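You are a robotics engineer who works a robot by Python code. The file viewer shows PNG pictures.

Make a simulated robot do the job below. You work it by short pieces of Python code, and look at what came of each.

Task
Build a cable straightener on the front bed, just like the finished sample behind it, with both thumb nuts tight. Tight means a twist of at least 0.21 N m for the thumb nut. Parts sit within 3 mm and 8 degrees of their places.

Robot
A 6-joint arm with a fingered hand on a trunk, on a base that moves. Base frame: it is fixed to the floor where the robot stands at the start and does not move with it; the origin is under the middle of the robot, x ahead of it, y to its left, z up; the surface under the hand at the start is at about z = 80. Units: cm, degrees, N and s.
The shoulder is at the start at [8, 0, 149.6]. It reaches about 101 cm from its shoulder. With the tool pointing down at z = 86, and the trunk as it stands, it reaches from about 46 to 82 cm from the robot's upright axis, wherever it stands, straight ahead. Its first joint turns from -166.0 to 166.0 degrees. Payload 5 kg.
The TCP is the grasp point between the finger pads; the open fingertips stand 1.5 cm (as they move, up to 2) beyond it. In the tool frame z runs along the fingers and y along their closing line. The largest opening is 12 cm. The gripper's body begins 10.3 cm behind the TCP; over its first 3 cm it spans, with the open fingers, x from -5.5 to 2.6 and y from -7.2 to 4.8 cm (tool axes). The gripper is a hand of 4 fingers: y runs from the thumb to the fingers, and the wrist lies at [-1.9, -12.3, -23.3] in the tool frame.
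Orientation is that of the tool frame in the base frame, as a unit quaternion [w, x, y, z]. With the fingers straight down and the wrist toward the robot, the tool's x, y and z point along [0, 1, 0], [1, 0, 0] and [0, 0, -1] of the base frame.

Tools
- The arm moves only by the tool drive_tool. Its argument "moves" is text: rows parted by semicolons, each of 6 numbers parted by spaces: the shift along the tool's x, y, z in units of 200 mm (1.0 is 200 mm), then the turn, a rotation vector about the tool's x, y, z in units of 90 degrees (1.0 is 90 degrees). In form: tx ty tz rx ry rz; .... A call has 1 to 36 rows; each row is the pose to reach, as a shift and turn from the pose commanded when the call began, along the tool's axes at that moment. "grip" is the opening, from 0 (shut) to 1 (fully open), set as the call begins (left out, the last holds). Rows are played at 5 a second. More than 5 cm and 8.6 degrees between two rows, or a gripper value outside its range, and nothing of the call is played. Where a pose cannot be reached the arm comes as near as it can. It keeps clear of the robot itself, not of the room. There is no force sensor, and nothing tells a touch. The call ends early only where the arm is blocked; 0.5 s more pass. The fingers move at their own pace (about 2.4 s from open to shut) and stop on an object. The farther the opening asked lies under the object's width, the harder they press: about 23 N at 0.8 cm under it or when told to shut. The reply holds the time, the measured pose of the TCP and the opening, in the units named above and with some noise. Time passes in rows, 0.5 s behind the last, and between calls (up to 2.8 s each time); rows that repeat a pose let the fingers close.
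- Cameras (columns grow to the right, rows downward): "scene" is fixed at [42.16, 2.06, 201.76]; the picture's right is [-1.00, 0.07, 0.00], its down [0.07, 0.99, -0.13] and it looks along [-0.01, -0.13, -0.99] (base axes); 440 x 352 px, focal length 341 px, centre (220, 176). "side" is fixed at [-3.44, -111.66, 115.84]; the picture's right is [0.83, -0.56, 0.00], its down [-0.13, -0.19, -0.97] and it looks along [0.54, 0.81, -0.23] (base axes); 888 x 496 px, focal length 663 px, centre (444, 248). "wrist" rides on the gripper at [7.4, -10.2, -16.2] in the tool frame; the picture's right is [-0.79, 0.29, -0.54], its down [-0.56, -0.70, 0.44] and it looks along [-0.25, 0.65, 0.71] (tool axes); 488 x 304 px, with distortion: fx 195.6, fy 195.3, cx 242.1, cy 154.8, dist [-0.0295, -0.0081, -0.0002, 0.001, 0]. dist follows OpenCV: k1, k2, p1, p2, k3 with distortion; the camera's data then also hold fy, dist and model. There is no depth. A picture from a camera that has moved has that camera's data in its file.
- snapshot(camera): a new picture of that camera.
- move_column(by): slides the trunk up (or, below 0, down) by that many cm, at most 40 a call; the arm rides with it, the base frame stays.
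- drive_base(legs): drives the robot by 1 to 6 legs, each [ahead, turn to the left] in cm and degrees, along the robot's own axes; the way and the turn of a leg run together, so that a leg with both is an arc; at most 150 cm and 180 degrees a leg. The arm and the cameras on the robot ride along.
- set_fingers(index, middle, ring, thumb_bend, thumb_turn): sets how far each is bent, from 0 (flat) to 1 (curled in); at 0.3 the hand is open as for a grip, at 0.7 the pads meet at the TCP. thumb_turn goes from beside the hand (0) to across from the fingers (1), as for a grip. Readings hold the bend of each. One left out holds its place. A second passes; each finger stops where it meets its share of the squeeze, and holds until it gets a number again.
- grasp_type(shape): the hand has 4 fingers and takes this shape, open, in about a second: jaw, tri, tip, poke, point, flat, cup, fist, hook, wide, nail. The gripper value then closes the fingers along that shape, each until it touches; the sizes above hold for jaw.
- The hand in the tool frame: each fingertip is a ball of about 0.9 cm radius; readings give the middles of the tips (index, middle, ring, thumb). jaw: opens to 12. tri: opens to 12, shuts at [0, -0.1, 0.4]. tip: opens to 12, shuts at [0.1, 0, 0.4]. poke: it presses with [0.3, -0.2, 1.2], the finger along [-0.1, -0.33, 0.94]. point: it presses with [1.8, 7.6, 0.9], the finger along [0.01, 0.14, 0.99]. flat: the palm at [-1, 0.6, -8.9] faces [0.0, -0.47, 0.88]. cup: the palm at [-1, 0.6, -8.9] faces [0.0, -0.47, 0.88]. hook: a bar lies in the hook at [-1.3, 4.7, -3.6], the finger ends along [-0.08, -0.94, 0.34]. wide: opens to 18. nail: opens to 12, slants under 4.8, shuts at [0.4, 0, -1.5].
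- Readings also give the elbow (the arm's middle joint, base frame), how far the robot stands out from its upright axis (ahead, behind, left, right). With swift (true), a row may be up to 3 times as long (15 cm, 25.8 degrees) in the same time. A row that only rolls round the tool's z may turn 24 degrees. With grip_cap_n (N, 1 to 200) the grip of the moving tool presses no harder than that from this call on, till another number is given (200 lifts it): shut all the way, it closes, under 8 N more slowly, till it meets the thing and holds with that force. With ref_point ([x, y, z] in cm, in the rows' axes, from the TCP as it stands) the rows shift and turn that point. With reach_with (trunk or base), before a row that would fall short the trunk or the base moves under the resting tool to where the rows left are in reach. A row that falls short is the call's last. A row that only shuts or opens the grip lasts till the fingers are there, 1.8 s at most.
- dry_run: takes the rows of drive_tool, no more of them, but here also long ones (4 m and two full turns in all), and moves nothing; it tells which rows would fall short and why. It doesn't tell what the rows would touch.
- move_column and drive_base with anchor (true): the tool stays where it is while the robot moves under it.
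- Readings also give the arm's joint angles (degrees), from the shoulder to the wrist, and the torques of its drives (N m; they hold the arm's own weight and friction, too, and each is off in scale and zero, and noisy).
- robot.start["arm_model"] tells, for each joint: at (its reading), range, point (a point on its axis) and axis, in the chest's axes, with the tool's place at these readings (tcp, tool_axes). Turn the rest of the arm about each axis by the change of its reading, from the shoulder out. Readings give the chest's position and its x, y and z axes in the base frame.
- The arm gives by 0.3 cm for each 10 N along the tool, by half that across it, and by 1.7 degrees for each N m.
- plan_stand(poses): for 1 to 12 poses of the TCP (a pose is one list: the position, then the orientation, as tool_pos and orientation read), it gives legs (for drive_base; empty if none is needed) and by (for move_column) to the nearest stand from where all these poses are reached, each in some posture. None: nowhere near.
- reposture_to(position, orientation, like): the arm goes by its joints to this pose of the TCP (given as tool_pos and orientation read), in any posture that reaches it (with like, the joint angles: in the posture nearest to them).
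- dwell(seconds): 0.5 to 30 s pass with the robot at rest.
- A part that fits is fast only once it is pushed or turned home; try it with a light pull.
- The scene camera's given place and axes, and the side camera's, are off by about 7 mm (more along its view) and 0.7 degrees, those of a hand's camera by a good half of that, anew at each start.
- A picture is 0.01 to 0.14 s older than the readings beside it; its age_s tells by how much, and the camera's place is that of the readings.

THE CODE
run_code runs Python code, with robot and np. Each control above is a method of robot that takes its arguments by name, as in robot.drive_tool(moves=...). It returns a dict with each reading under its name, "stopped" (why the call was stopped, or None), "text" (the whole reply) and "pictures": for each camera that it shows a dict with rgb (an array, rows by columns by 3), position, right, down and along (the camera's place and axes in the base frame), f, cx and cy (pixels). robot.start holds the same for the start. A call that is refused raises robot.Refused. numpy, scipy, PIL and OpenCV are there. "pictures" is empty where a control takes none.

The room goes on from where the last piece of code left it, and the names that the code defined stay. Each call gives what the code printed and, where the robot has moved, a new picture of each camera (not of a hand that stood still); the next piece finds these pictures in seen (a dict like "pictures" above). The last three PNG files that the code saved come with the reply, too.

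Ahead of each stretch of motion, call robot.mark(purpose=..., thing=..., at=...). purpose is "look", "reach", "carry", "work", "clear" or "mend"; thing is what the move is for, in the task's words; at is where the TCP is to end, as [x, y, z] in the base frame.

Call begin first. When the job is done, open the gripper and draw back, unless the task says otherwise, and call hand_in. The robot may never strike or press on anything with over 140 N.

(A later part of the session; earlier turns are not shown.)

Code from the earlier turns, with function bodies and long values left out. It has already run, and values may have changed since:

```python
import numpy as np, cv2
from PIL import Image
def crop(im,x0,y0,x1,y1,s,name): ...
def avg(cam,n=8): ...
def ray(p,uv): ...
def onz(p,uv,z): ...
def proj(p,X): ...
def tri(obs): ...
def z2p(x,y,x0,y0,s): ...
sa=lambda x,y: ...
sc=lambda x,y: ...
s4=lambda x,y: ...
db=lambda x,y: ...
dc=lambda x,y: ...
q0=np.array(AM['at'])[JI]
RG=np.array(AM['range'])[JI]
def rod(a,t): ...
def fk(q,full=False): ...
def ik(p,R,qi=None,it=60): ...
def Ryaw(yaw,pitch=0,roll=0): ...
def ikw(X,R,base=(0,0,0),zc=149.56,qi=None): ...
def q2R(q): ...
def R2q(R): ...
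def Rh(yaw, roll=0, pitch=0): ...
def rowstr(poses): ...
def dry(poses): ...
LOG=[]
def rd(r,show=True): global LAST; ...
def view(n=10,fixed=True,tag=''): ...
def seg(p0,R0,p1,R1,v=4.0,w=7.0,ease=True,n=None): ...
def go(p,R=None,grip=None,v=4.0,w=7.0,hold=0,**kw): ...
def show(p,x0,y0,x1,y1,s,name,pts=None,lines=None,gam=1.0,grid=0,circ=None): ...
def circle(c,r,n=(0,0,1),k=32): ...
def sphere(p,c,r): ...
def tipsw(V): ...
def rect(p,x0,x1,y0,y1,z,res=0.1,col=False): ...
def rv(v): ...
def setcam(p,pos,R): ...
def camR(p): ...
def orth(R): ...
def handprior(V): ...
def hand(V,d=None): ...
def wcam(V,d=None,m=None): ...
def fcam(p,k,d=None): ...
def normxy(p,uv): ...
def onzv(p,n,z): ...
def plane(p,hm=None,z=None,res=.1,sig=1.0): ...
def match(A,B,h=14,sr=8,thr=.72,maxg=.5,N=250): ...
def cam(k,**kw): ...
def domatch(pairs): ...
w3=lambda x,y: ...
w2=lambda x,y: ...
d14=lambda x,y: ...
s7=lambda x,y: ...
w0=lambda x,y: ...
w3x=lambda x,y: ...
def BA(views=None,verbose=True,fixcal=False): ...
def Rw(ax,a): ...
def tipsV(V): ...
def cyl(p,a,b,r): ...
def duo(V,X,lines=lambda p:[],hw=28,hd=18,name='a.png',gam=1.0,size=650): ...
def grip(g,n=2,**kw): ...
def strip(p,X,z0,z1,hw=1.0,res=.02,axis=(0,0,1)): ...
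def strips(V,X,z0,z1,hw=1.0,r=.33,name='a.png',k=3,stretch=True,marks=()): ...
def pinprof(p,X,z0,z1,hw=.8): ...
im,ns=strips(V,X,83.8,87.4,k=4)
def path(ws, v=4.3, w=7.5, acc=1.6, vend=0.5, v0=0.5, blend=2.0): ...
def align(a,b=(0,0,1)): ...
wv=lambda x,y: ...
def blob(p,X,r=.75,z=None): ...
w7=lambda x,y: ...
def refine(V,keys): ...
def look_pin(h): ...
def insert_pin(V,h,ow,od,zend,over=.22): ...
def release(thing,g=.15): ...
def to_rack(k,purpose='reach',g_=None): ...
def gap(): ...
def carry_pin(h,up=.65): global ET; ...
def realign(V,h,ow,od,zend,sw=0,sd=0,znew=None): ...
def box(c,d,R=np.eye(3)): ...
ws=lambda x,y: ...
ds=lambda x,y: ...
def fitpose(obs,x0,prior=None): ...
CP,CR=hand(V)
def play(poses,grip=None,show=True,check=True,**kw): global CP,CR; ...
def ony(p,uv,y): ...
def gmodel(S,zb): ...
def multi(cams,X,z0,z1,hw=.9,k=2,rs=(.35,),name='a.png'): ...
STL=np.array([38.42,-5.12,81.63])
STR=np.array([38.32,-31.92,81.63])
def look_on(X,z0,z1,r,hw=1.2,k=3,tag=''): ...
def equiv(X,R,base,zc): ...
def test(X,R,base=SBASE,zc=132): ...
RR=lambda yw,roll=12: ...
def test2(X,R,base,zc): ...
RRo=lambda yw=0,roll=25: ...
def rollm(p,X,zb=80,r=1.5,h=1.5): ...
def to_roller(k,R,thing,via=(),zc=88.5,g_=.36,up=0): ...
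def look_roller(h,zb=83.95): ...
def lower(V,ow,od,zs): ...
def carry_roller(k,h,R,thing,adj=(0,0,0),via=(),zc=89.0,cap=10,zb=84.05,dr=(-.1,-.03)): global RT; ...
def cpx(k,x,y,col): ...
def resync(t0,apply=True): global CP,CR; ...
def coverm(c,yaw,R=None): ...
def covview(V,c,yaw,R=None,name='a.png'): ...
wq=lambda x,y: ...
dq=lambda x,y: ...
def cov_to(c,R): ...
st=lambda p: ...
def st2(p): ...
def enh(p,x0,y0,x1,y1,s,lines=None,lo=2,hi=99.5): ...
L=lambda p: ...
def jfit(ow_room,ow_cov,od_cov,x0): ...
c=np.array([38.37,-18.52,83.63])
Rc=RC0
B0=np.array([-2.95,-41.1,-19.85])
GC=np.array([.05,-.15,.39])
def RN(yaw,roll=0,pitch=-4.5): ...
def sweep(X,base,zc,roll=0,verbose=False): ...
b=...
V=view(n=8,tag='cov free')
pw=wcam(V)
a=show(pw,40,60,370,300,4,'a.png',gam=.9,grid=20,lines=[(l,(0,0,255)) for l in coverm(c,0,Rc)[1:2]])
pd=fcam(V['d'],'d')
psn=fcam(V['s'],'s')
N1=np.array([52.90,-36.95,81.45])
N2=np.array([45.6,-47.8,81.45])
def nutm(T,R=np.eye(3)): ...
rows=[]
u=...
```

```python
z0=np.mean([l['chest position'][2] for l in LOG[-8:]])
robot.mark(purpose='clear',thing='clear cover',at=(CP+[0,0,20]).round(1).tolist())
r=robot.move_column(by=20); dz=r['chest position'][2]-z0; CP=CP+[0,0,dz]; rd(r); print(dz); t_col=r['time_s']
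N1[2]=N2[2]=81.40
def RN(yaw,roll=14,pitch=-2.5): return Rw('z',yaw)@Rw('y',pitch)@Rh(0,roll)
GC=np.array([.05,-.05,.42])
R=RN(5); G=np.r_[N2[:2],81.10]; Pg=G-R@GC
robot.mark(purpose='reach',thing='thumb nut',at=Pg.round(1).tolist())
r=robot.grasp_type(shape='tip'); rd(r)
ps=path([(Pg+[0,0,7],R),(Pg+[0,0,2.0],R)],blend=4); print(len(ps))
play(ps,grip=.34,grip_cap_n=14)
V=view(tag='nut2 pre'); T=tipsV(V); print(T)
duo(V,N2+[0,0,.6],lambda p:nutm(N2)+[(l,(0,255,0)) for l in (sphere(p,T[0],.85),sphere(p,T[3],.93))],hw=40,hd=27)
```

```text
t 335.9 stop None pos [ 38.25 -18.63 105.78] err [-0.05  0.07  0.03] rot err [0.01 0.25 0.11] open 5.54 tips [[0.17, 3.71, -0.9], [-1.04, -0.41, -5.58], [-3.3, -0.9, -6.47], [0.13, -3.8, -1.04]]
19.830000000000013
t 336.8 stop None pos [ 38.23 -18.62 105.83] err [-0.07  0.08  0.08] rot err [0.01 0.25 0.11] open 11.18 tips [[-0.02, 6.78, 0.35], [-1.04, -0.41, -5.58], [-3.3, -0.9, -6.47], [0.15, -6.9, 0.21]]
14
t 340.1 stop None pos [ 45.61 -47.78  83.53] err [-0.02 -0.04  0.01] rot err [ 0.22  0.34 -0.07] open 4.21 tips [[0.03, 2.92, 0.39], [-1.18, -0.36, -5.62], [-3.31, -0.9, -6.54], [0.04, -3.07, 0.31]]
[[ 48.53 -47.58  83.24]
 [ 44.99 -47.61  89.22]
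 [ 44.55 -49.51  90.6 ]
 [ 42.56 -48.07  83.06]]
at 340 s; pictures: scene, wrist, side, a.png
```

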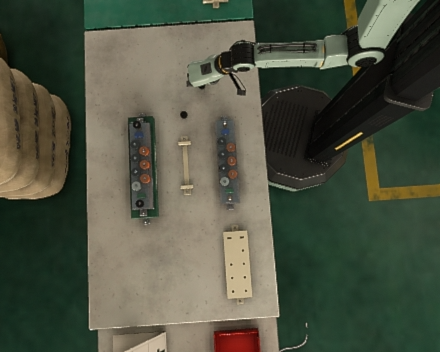

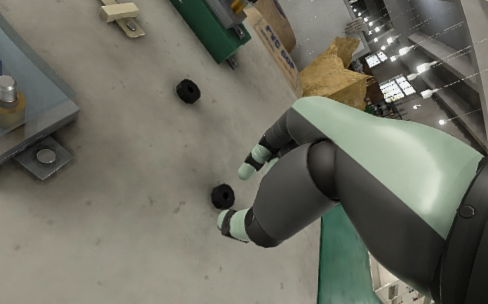

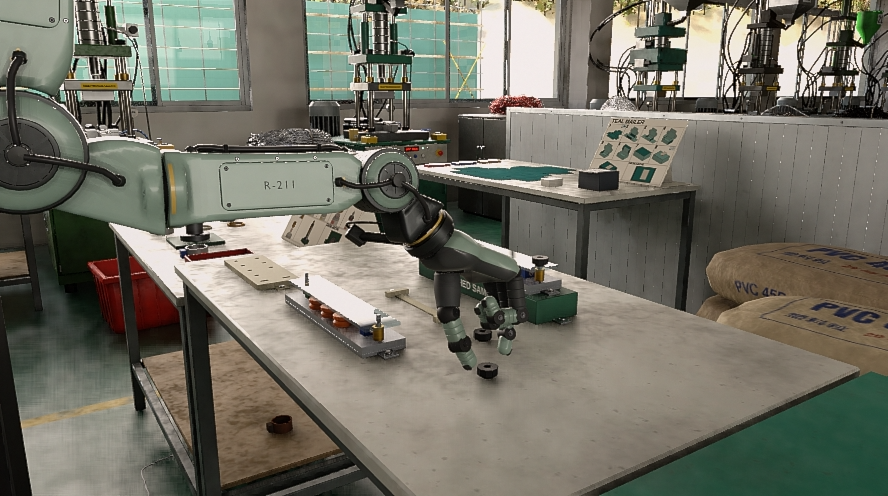

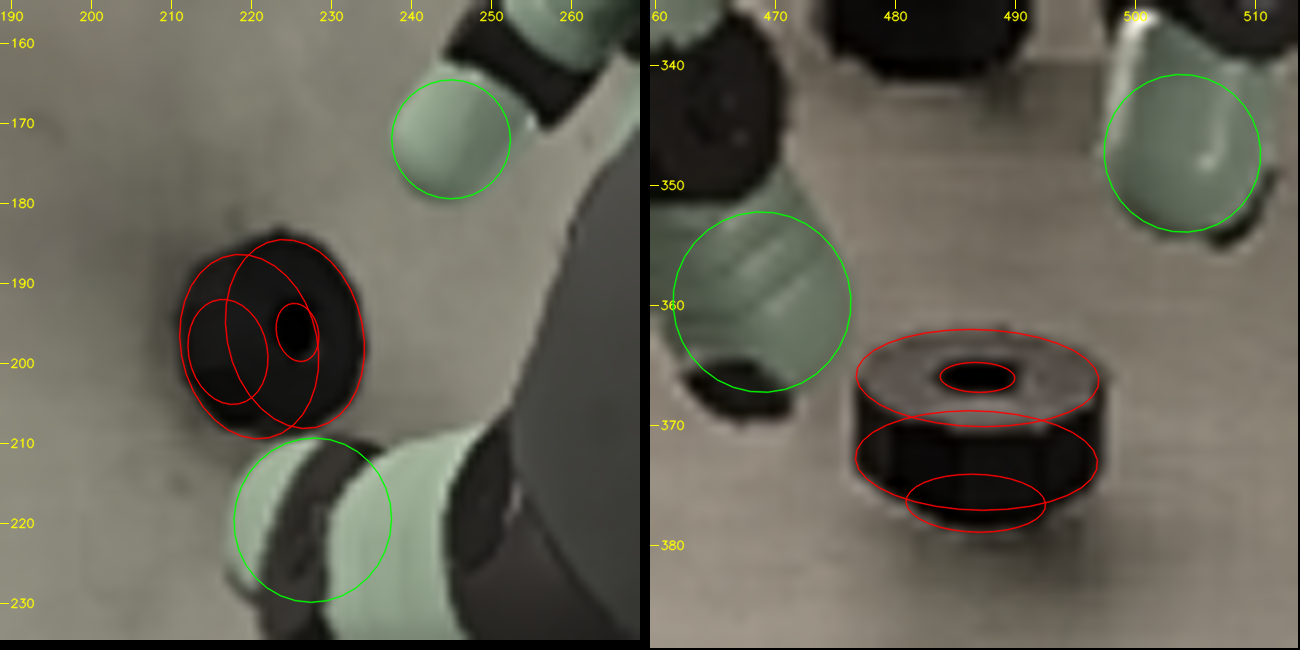

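```python
play([(CP+[0,0,-z],CR) for z in (.7,1.4,1.8,1.95)])
grip(0,1)
print(gap(),LAST['joint torques'])
V=view(tag='nut2 grip'); T=tipsV(V); print(T)
duo(V,N2+[0,0,.2],lambda p:nutm(N2)+[(l,(0,255,0)) for l in (sphere(p,T[0],.85),sphere(p,T[3],.93))],hw=32,hd=27)
```

```text
t 341.1 stop None pos [ 45.61 -47.65  81.68] err [-0.02  0.09  0.11] rot err [0.22 0.18 0.03] open 4.22 tips [[0.03, 2.92, 0.39], [-1.18, -0.36, -5.62], [-3.31, -0.9, -6.54], [0.04, -3.07, 0.31]]
t 342.6 stop None pos [ 45.63 -47.69  81.69] err [0.   0.05 0.12] rot err [0.13 0.26 0.02] open 2.4 tips [[0.15, 2.06, 0.53], [-1.25, -0.35, -5.94], [-3.38, -0.86, -6.78], [-0.13, -1.91, 0.3]]
3.986502226263018 [0.76, 5.83, 0.01, 8.96, -0.12, 1.52, 0.11]
[[ 47.68 -47.52  81.16]
 [ 45.   -47.56  87.68]
 [ 44.6  -49.47  88.98]
 [ 43.74 -48.08  81.29]]
at 343 s; pictures: scene, wrist, side, a.png
```

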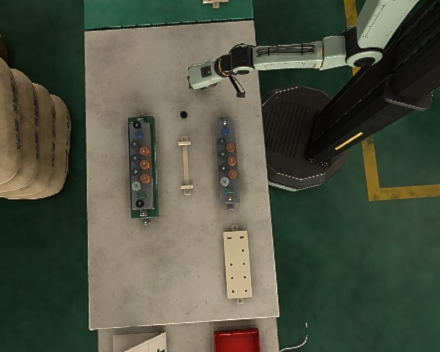

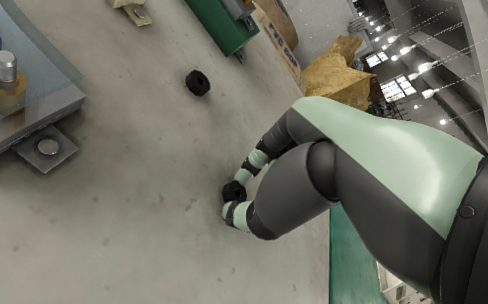

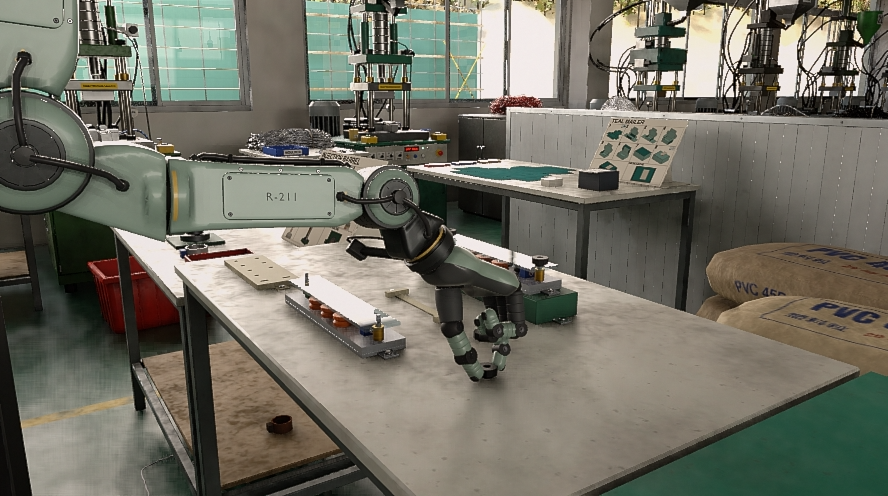

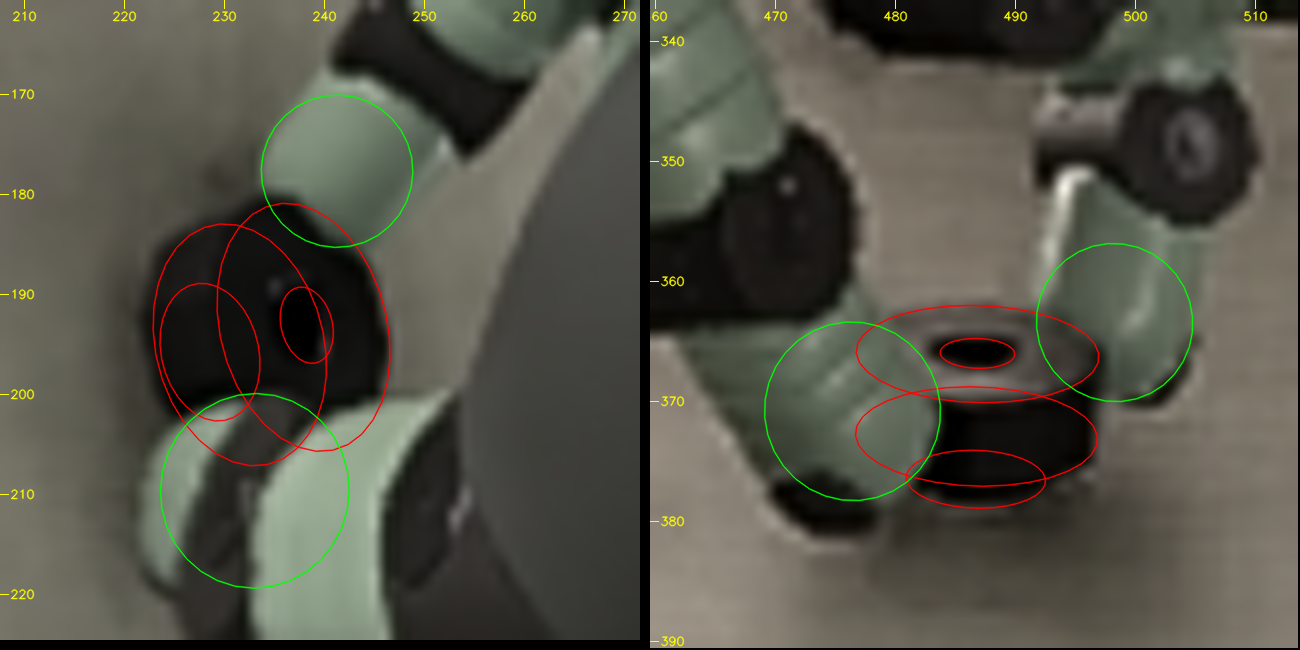

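```python
Nt=CR.T@(N2-CP); print(Nt)
Tn=np.r_[STR[:2],85.35+1.4+.4]; Pp=Tn-CR@Nt
robot.mark(purpose='carry',thing='thumb nut',at=(Pp-[0,0,.6]).round(1).tolist())
ps=path([(CP+[0,0,6],CR),(Pp+[0,0,2.5],CR),(Pp,CR)],blend=3,v=3.5); print(len(ps))
play(ps)
V=view(n=14,tag='nut2 over'); V['d']=avg('side',6); T=tipsV(V); print(T)
a=duo(V,Tn-[0,0,1.2],lambda p:nutm(Tn)+[(circle(np.r_[STR[:2],z],.39),(0,255,255)) for z in (85.35,83.93)],hw=32,hd=23,name=None,gam=.7)
b=duo(V,Tn-[0,0,1.2],hw=32,hd=23,name=None,gam=.6); Image.fromarray(np.vstack([a,b])).save('a.png')
im,ns=strips(V,np.r_[STR[:2],85.5],82.8,88.6,hw=1.6,r=.39,name='b.png',k=3); V['ns']=ns; print(ns)
```

```text
[-0.01 -0.04  0.18]
11
Traceback (most recent call last):
  File "code119", line 5, in <module>
    play(ps)
    ~~~~^^^^
  File "code49", line 8, in play
    if not t.startswith('every row'): raise RuntimeError(t)
                                      ^^^^^^^^^^^^^^^^^^^^^
RuntimeError: would fall short: row 5, 6, 7, 8, 9, 10, 11 (row 5: the arm would meet the robot's body; short by 3.3 cm and 0.0 degrees; another posture of the arm reaches the last pose; with reach_with the robot looks for a place from which the rows are in reach)
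fingertips at the last pose, as now bent (base frame): [[40.3, -31.7, 87.1], [37.7, -31.6, 93.4], [37.2, -33.5, 94.8], [36.4, -32.2, 87.0]]
at 343 s; pictures: scene, wrist, side
```

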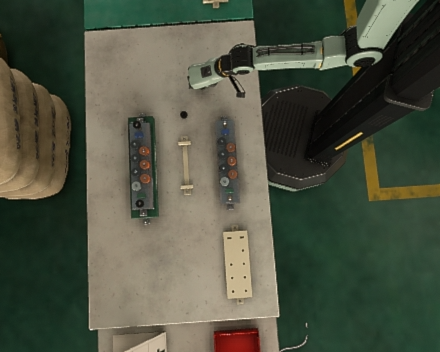

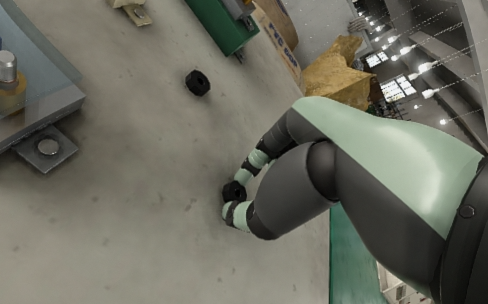

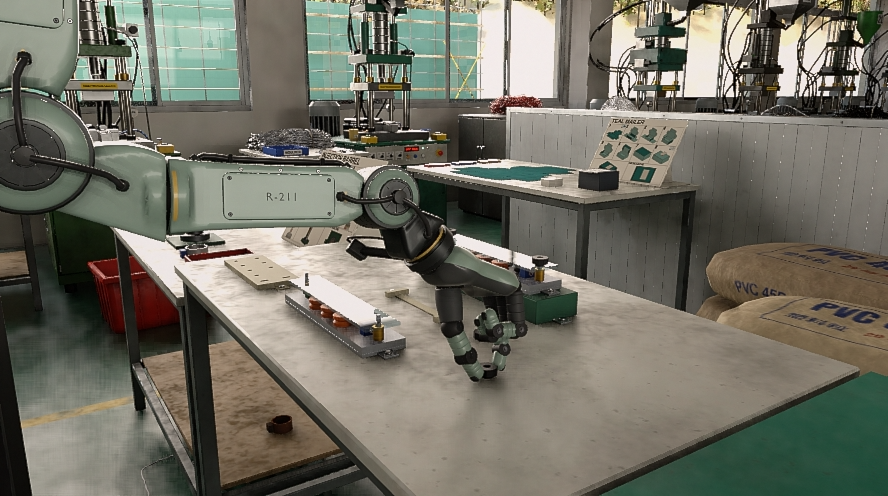

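```python
import re
hd=np.radians(B0[2]); fw=np.array([np.cos(hd),np.sin(hd),0])
def sweeptest(X,back,dzc=0,lim=150):
    Xe=X+back*fw-[0,0,dzc]; out=[]
    for sg in (1,-1):
        ys=[20+sg*a for a in range(0,lim+1,10)]
        rows=[(CP+[0,0,8],CR)]+[(Xe-RN(y)@GC,RN(y)) for y in ys]
        t=dry(rows).split('\n')[0]
        if t.startswith('every'): out.append('ok to %d'%ys[-1])
        else:
            m=re.search(r'short: row ([\d, ]+) \(row (\d+): (.*?); short',t); out.append('%d fails(%s)'%(ys[int(m[2])-2],m[3][-14:]))
    return out
for back in (7,9,12):
    for nm,S in(('STR',STR),('STL',STL)):
        print(back,nm,sweeptest(np.r_[S[:2],86.5],back),sweeptest(np.r_[S[:2],85.1],back))
```

```text
7 STR ['160 fails( the shoulder))', '-90 fails( the shoulder))'] ['160 fails( the shoulder))', '-100 fails( the shoulder))']
7 STL ['ok to 170', '-70 fails(m is stretched)'] ['ok to 170', '-60 fails(m is stretched)']
9 STR ['160 fails( the shoulder))', '-100 fails( the shoulder))'] ['170 fails( the shoulder))', '-110 fails( the shoulder))']
9 STL ['ok to 170', '-70 fails(m is stretched)'] ['170 fails(m is stretched)', '-60 fails(m is stretched)']
12 STR ['170 fails( the shoulder))', '-110 fails( the shoulder))'] ['ok to 170', 'ok to -130']
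12 STL ['170 fails(m is stretched)', '-60 fails(m is stretched)'] ['160 fails(m is stretched)', '-60 fails(m is stretched)']
at 343 s; pictures: scene, wrist, side
```

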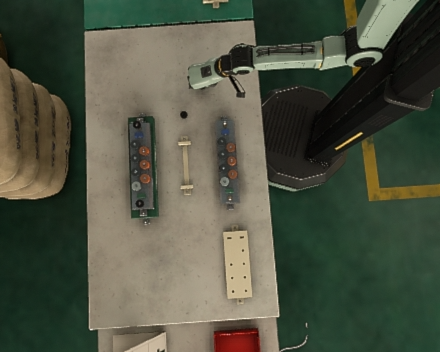

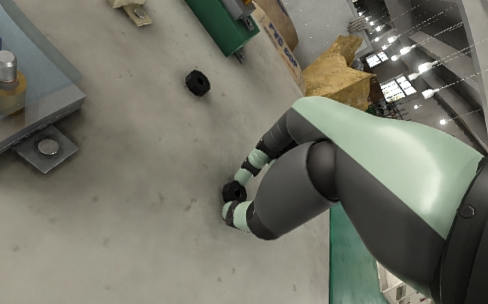

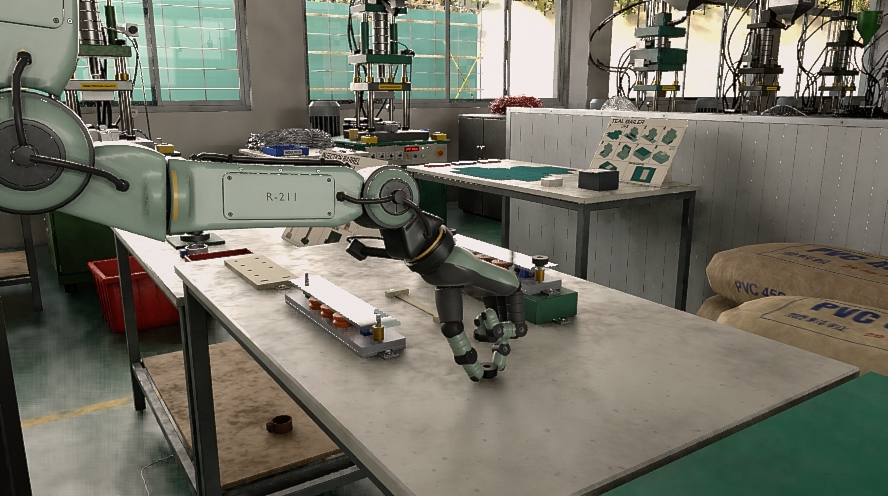

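```python
def chest(L):
    return np.mean([l['chest position'] for l in L],0), orth(np.mean([np.array(l['chest axes']).T for l in L],0))
play(path([(CP+[0,0,7.5],CR)],v=3))
c0_,A0=chest(LOG[-4:])
r=robot.drive_base(legs=[[-10,0]]); c1_,A1=chest([r]); D=A1@A0.T
CP=D@(CP-c0_)+c1_; CR=D@CR; rd(r); print(r['robot x, y, heading'],c1_); t_base=r['time_s']
R=RN(5); Pp=Tn-R@Nt
ps=path([(Pp+[0,0,2.0],R),(Pp,R)],blend=2,v=3.5); print(len(ps))
play(ps)
V=view(n=14,tag='nut2 over'); V['d']=avg('side',6); T=tipsV(V); print(T,LAST['chest position'])
a=duo(V,Tn-[0,0,1.2],lambda p:nutm(Tn)+[(circle(np.r_[STR[:2],z],.39),(0,255,255)) for z in (85.35,83.93)],hw=32,hd=23,name=None,gam=.7)
b=duo(V,Tn-[0,0,1.2],hw=32,hd=23,name=None,gam=.6); Image.fromarray(np.vstack([a,b])).save('a.png')
im,ns=strips(V,np.r_[STR[:2],85.5],82.8,88.6,hw=1.6,r=.39,name='b.png',k=3); V['ns']=ns; print(ns)
```

```text
t 344.3 stop None pos [ 45.56 -47.69  89.06] err [-0.07  0.05 -0.01] rot err [0.22 0.18 0.03] open 2.38 tips [[0.2, 1.92, 0.44], [-1.05, -0.18, -6.84], [-3.29, -0.5, -7.83], [-0.07, -2.19, 0.31]]
t 345.9 stop None pos [ 36.17 -44.25  89.18] err [ 0.17  0.06 -0.06] rot err [ 0.24  0.26 -0.03] open 2.38 tips [[0.2, 1.92, 0.44], [-1.05, -0.18, -6.84], [-3.29, -0.5, -7.83], [-0.07, -2.19, 0.31]]
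[-12.17, -37.85, -19.9] [-12.65 -37.71 151.47]
8
t 348.0 stop None pos [ 38.66 -31.84  87.29] err [ 0.31  0.02 -0.03] rot err [0.22 0.18 0.03] open 2.1 tips [[0.2, 1.92, 0.44], [-1.05, -0.18, -6.84], [-3.29, -0.5, -7.83], [-0.09, -2.11, 0.44]]
[[ 40.4  -31.57  86.9 ]
 [ 37.95 -31.25  94.17]
 [ 37.74 -33.22  95.65]
 [ 36.41 -32.21  86.8 ]] [-12.31, -37.79, 151.52]
[array([-0.65, -0.76,  0.  ]), array([ 0.89, -0.46,  0.  ])]
at 348 s; pictures: scene, wrist, side, a.png, b.png
```

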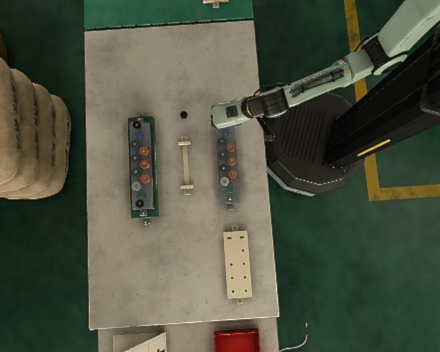

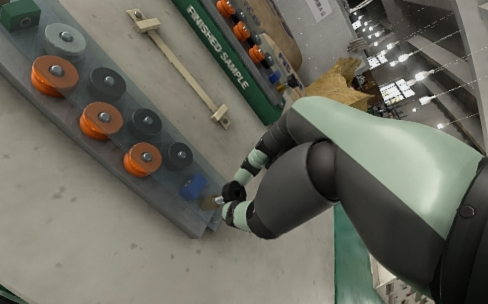

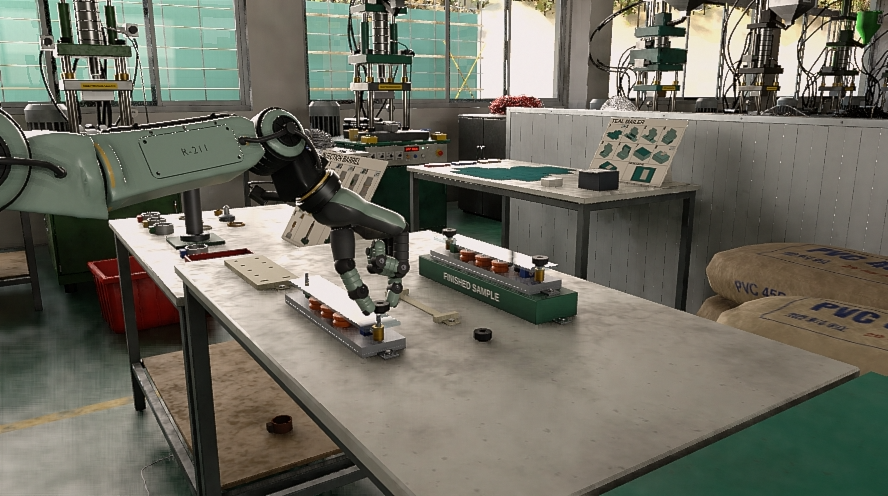

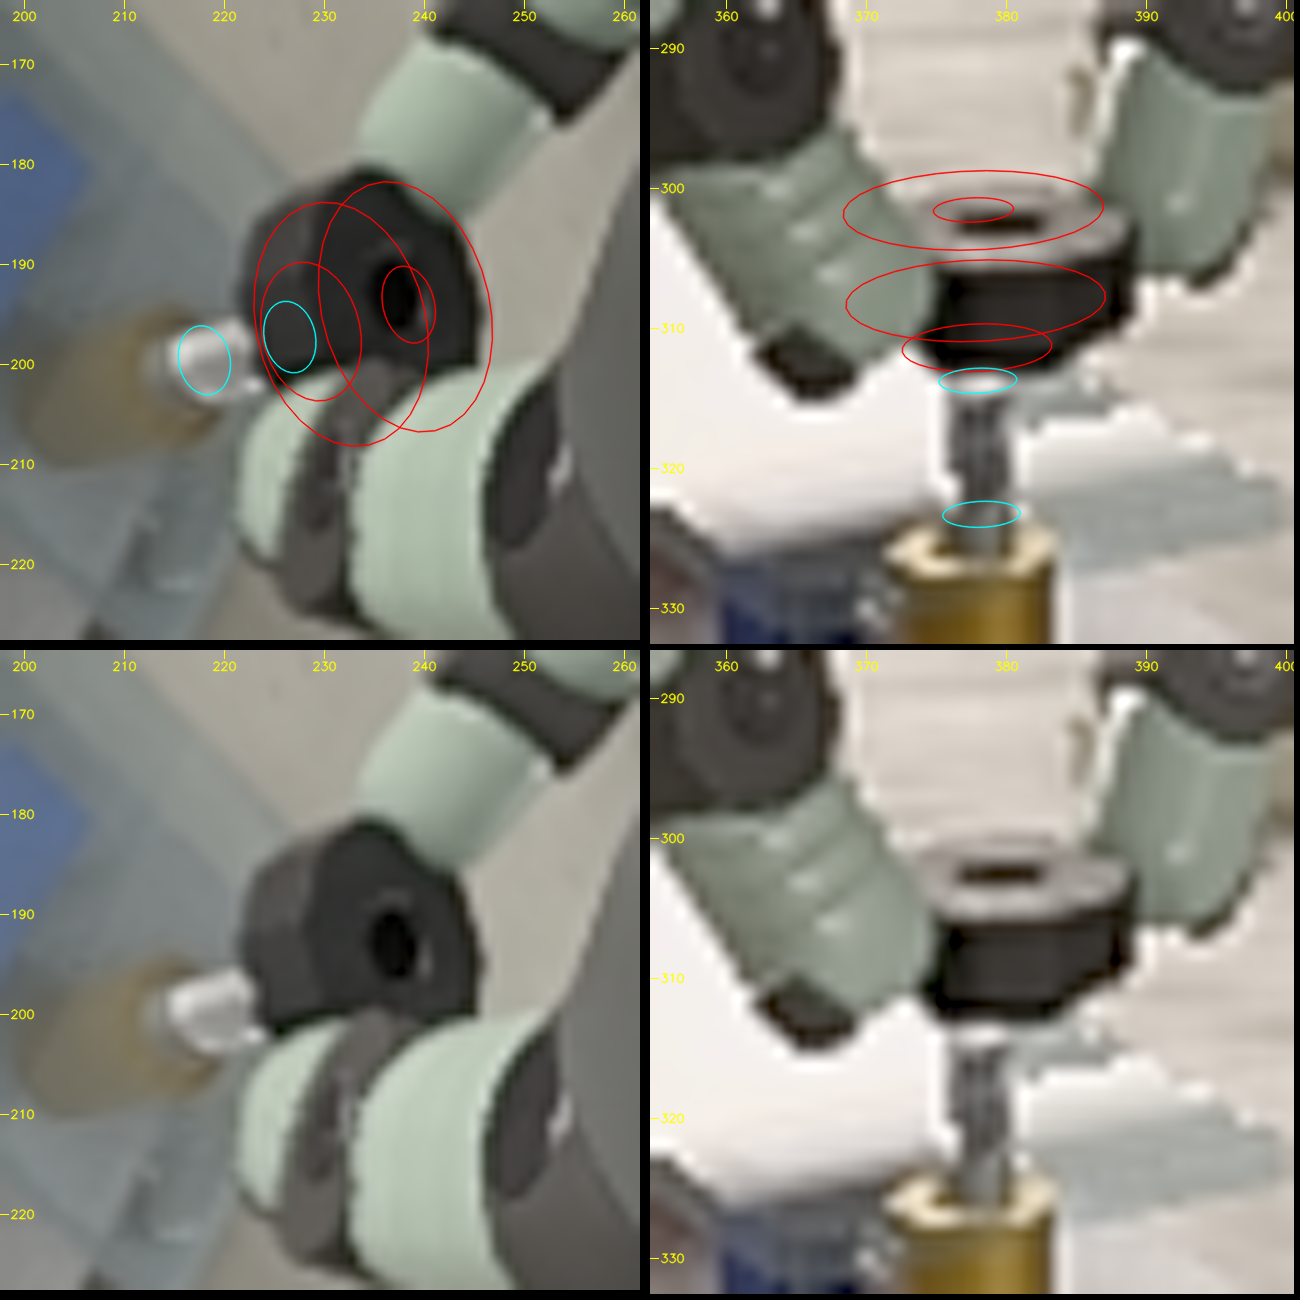

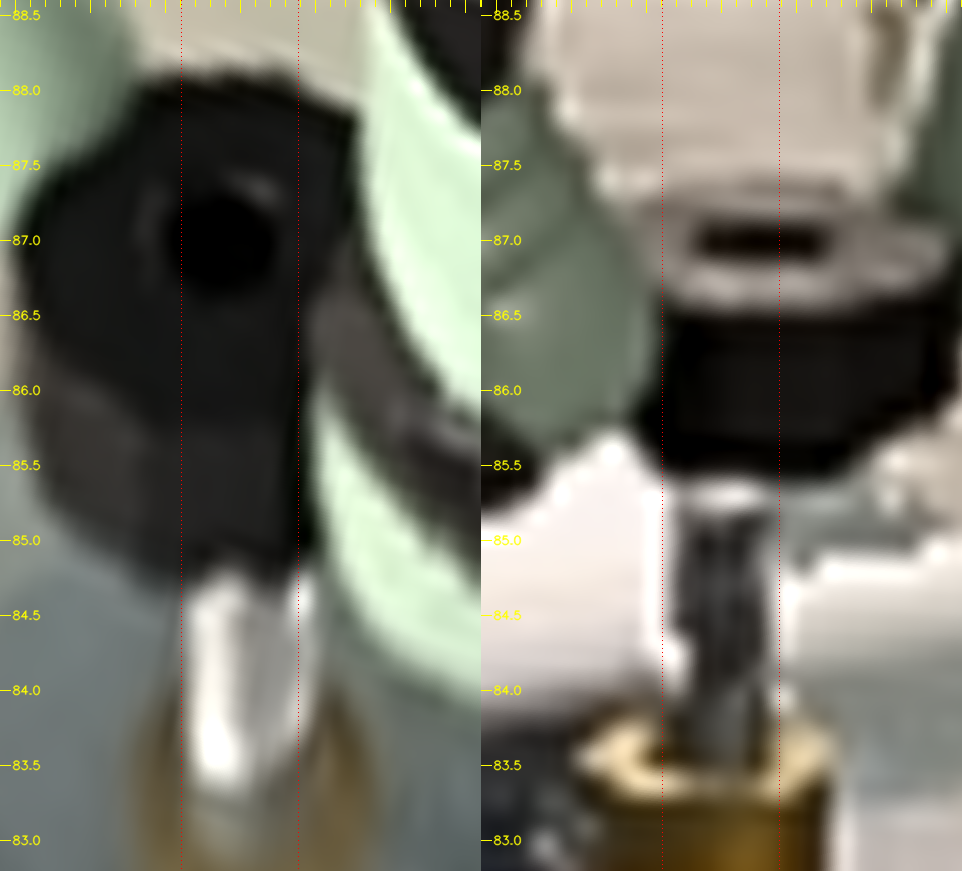

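```python
CP=CP+[.33,-.03,0]
Nt=CR.T@(np.array([STR[0]+.33,STR[1]+.02,87.0])-CP); print(Nt)
def nut_at(S,ztop,R): return np.r_[S[:2],ztop]-R@Nt
tq0=np.array(LAST['joint torques']); print(tq0)
play([(nut_at(STR,z,CR),CR) for z in (86.97,86.8,86.62,86.45)])
print(np.array(LAST['joint torques'])-tq0)
V=view(n=10,tag='nut2 on'); V['d']=avg('side',6)
im,ns=strips(V,np.r_[STR[:2],85.5],82.8,88.6,hw=1.6,r=.39,name='b.png',k=3); V['ns']=ns
```

```text
[ 0.07 -0.04  0.31]
[ 0.62  8.67  0.38 10.23 -0.69  1.35 -0.02]
t 349.0 stop None pos [ 38.2  -31.91  86.6 ] err [-0.15  0.   -0.17] rot err [0.13 0.26 0.02] open 2.09 tips [[0.2, 1.92, 0.44], [-1.05, -0.18, -6.84], [-3.29, -0.5, -7.83], [-0.09, -2.11, 0.44]]
[-0.46  0.45  0.27 -0.66 -0.23 -0.01  0.14]
at 349 s; pictures: scene, wrist, side, b.png
```

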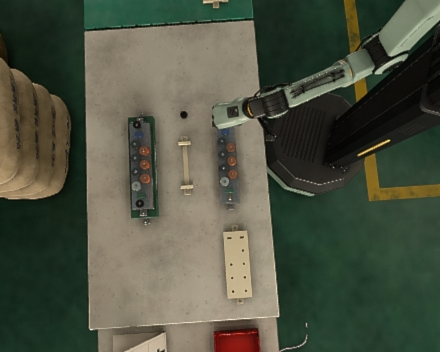

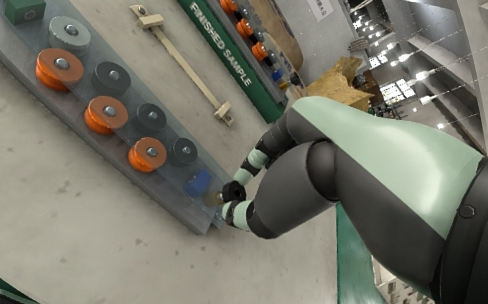

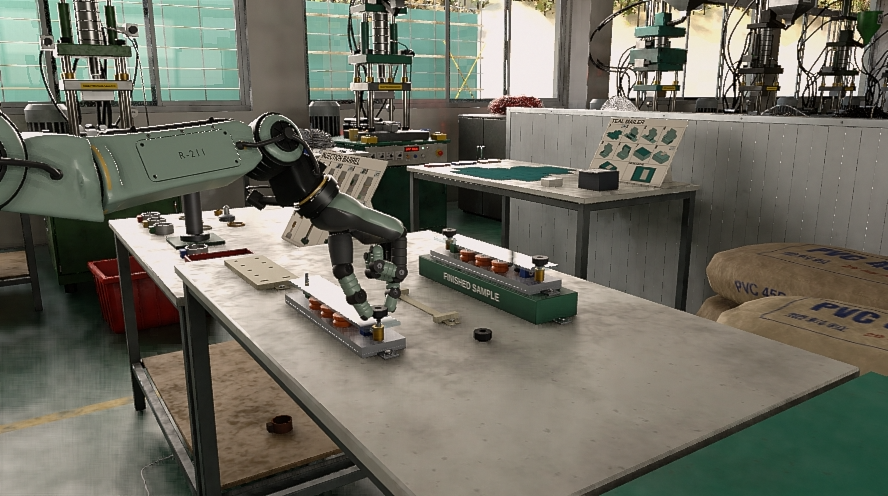

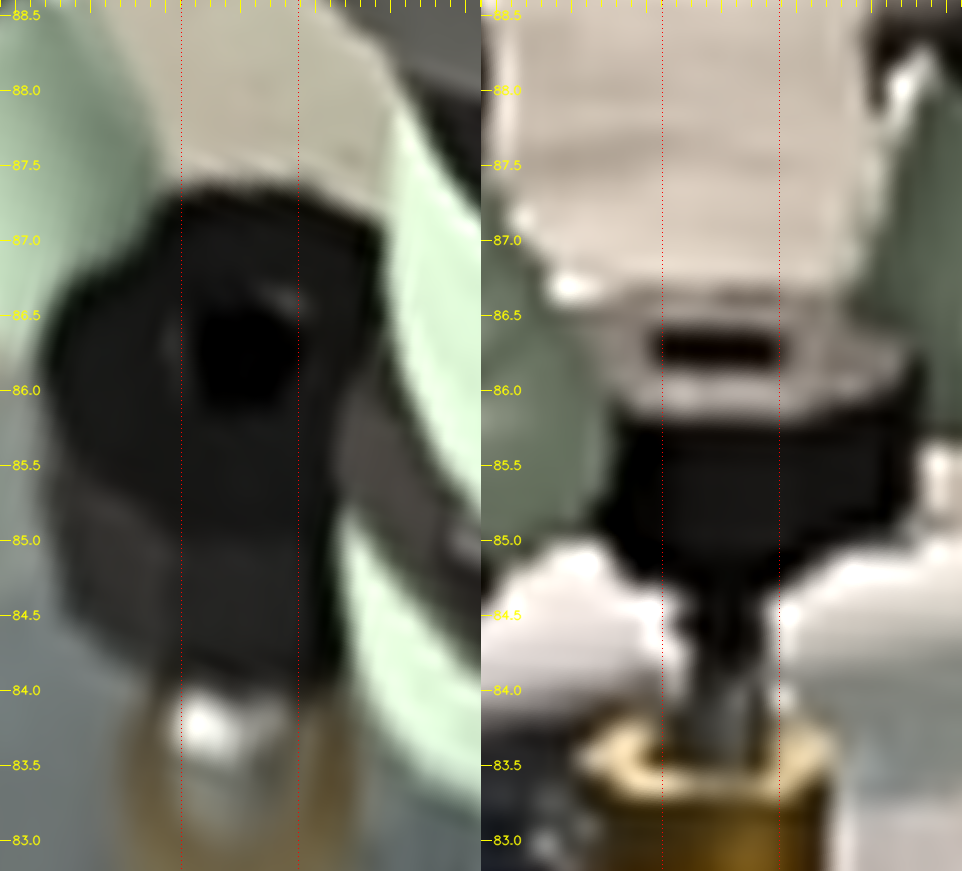

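```python
Nt=CR.T@(np.r_[STR[:2],86.3]-CP); print(Nt)
tq1=np.array(LAST['joint torques'])
play([(nut_at(STR,z,CR),CR) for z in (86.15,86.0,85.9)])
print(np.array(LAST['joint torques'])-tq1)
V=view(n=10,tag='nut2 on2'); V['d']=avg('side',6)
im,ns=strips(V,np.r_[STR[:2],85.5],82.8,88.6,hw=1.6,r=.39,name='b.png',k=3); V['ns']=ns
```

```text
[ 0.11 -0.05  0.46]
t 349.9 stop None pos [ 38.23 -31.81  86.18] err [-0.12  0.1  -0.19] rot err [0.22 0.2  0.11] open 2.04 tips [[0.2, 1.92, 0.44], [-1.05, -0.18, -6.84], [-3.29, -0.5, -7.83], [-0.09, -2.11, 0.44]]
[-0.42 -0.86  0.13 -0.18  0.09 -0.11 -0.03]
at 350 s; pictures: scene, wrist, side, b.png
```

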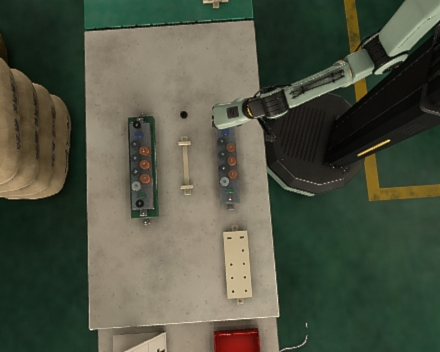

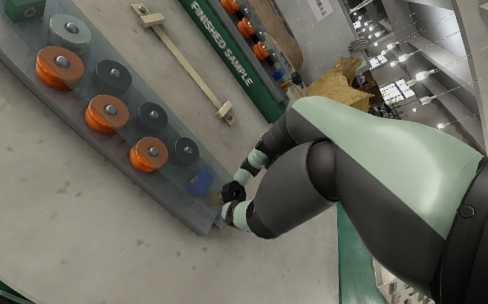

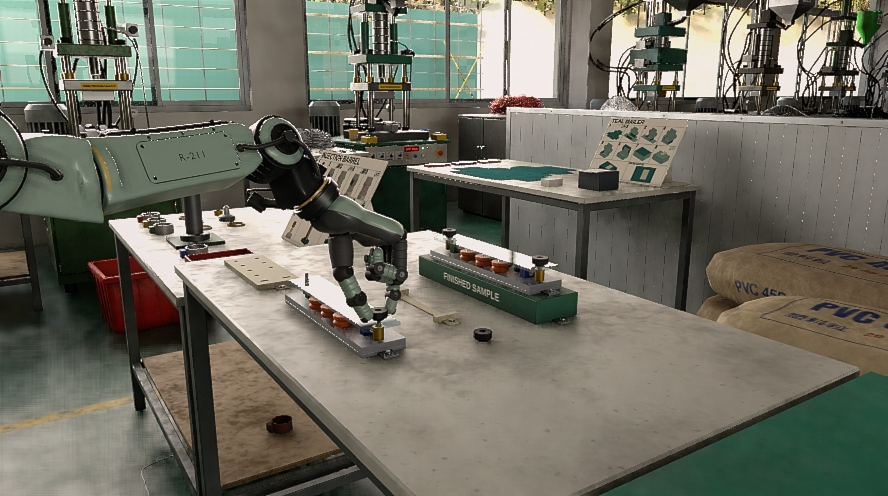

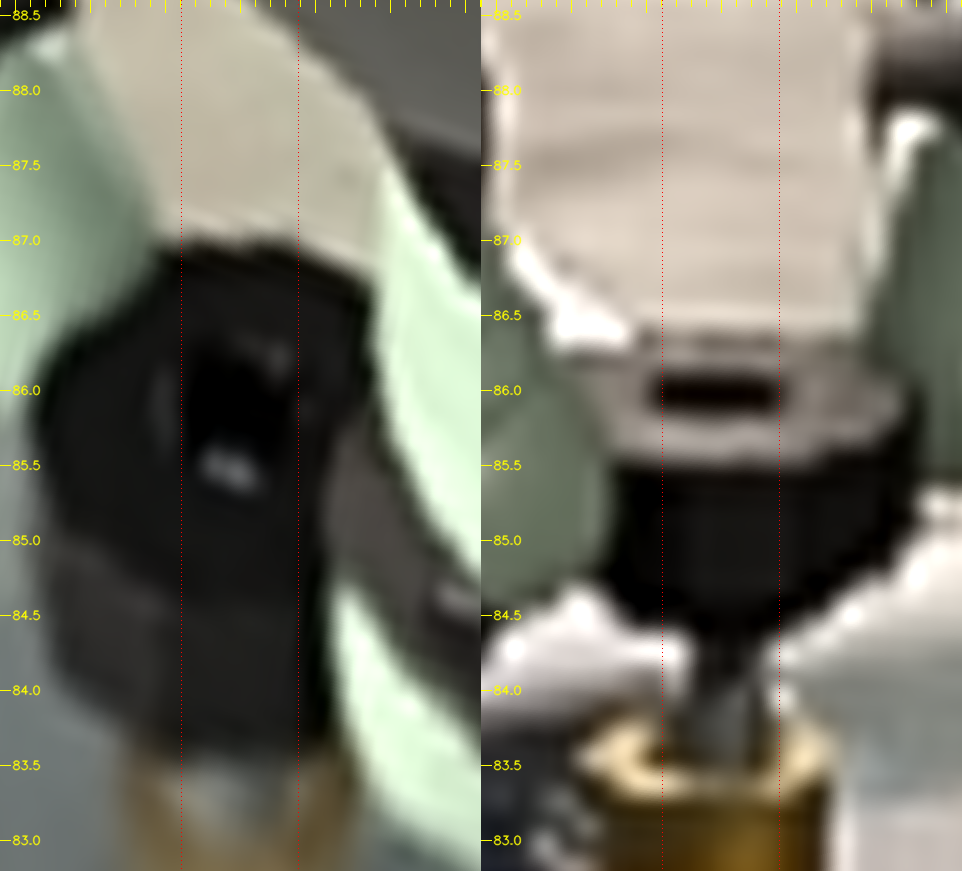

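```python
tq2=np.array(LAST['joint torques'])
play([(nut_at(STR,z,CR),CR) for z in (85.77,85.65)])
print(np.array(LAST['joint torques'])-tq2,np.array(LAST['joint torques'])-tq1)
V=view(n=10,tag='nut2 on3'); V['d']=avg('side',6)
im,ns=strips(V,np.r_[STR[:2],85.5],82.8,88.6,hw=1.6,r=.39,name='b.png',k=3); V['ns']=ns
```

```text
t 350.7 stop None pos [ 38.34 -31.76  86.13] err [-0.01  0.15  0.01] rot err [0.23 0.03 0.13] open 2.21 tips [[0.08, 1.97, 0.58], [-1.16, -0.17, -6.98], [-3.29, -0.5, -7.83], [-0.1, -1.96, 0.35]]
[-0.06 -0.93 -0.23 -1.52  0.28 -0.19 -0.01] [-0.48 -1.79 -0.1  -1.7   0.37 -0.3  -0.04]
at 351 s; pictures: scene, wrist, side, b.png
```

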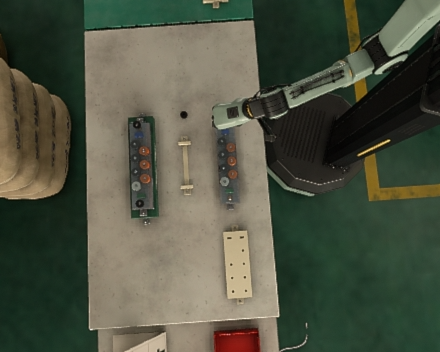

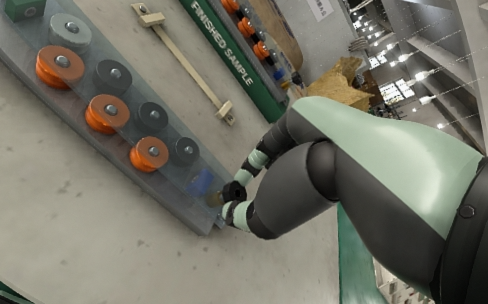

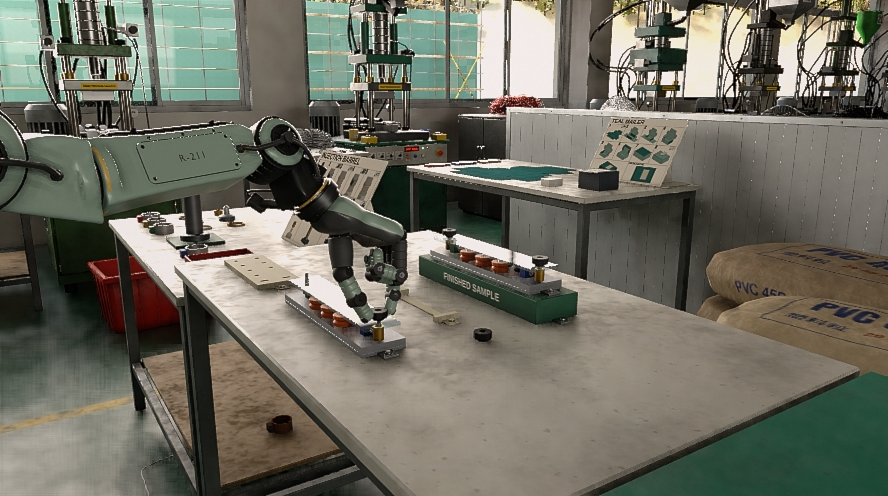

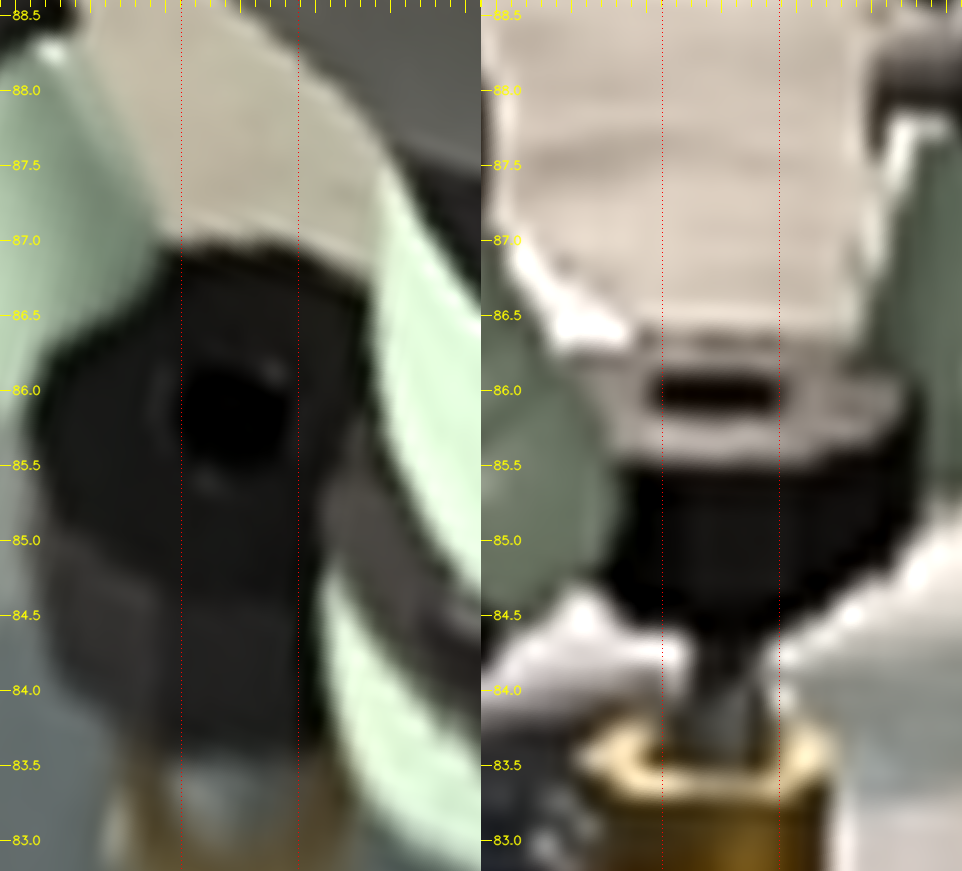

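```python
Pn=CP+CR@Nt; Nt=np.array([-.01,-.08,.19]); CP=Pn-CR@Nt; print(Pn)
def arc(S,y0,y1,z0,z1,step=8.3,acc=3.0):
    L=abs(y1-y0); g=np.linspace(0,L,300); vel=np.minimum(step,np.minimum(np.sqrt(1.5**2+2*acc*g),np.sqrt(1.5**2+2*acc*(L-g))))
    tt=np.r_[0,np.cumsum(np.diff(g)/(.5*(vel[1:]+vel[:-1])))]; n=int(np.ceil(tt[-1])); s=np.interp(np.linspace(0,tt[-1],n+1)[1:],tt,g)/L
    return [(nut_at(S,z0+(z1-z0)*t,RN(y0+(y1-y0)*t)),RN(y0+(y1-y0)*t)) for t in s]
def nutlook(S,tag,name='b.png'):
    V=view(n=8,tag=tag); V['d']=avg('side',8)
    im,ns=strips(V,np.r_[S[:2],85.5],83,87.5,hw=1.7,r=.39,name=name,k=3,stretch=False); V['ns']=ns; return V
robot.mark(purpose='work',thing='thumb nut',at=nut_at(STR,85.6,RN(-95)).round(1).tolist())
ps=arc(STR,5,-95,85.65,85.68); print(len(ps))
play(ps); print(LAST['joint angles'],LAST['joint torques'],gap())
V=nutlook(STR,'nut2 s1')
```

```text
[ 38.32 -31.92  85.65]
14
t 353.9 stop None pos [ 38.26 -31.93  86.07] err [-0.11  0.07  0.2 ] rot err [ 0.12 -0.08 -0.25] open 2.3 tips [[0.19, 1.7, 0.42], [-1.16, -0.17, -6.98], [-3.29, -0.5, -7.83], [-0.06, -2.0, 0.31]]
[-43.9, 22.3, 0.0, 63.0, -30.3, -114.6, 109.3] [1.4, 17.68, 0.44, 5.37, -1.33, -0.84, 0.15] 3.710067384832788
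at 354 s; pictures: scene, wrist, side, b.png
```

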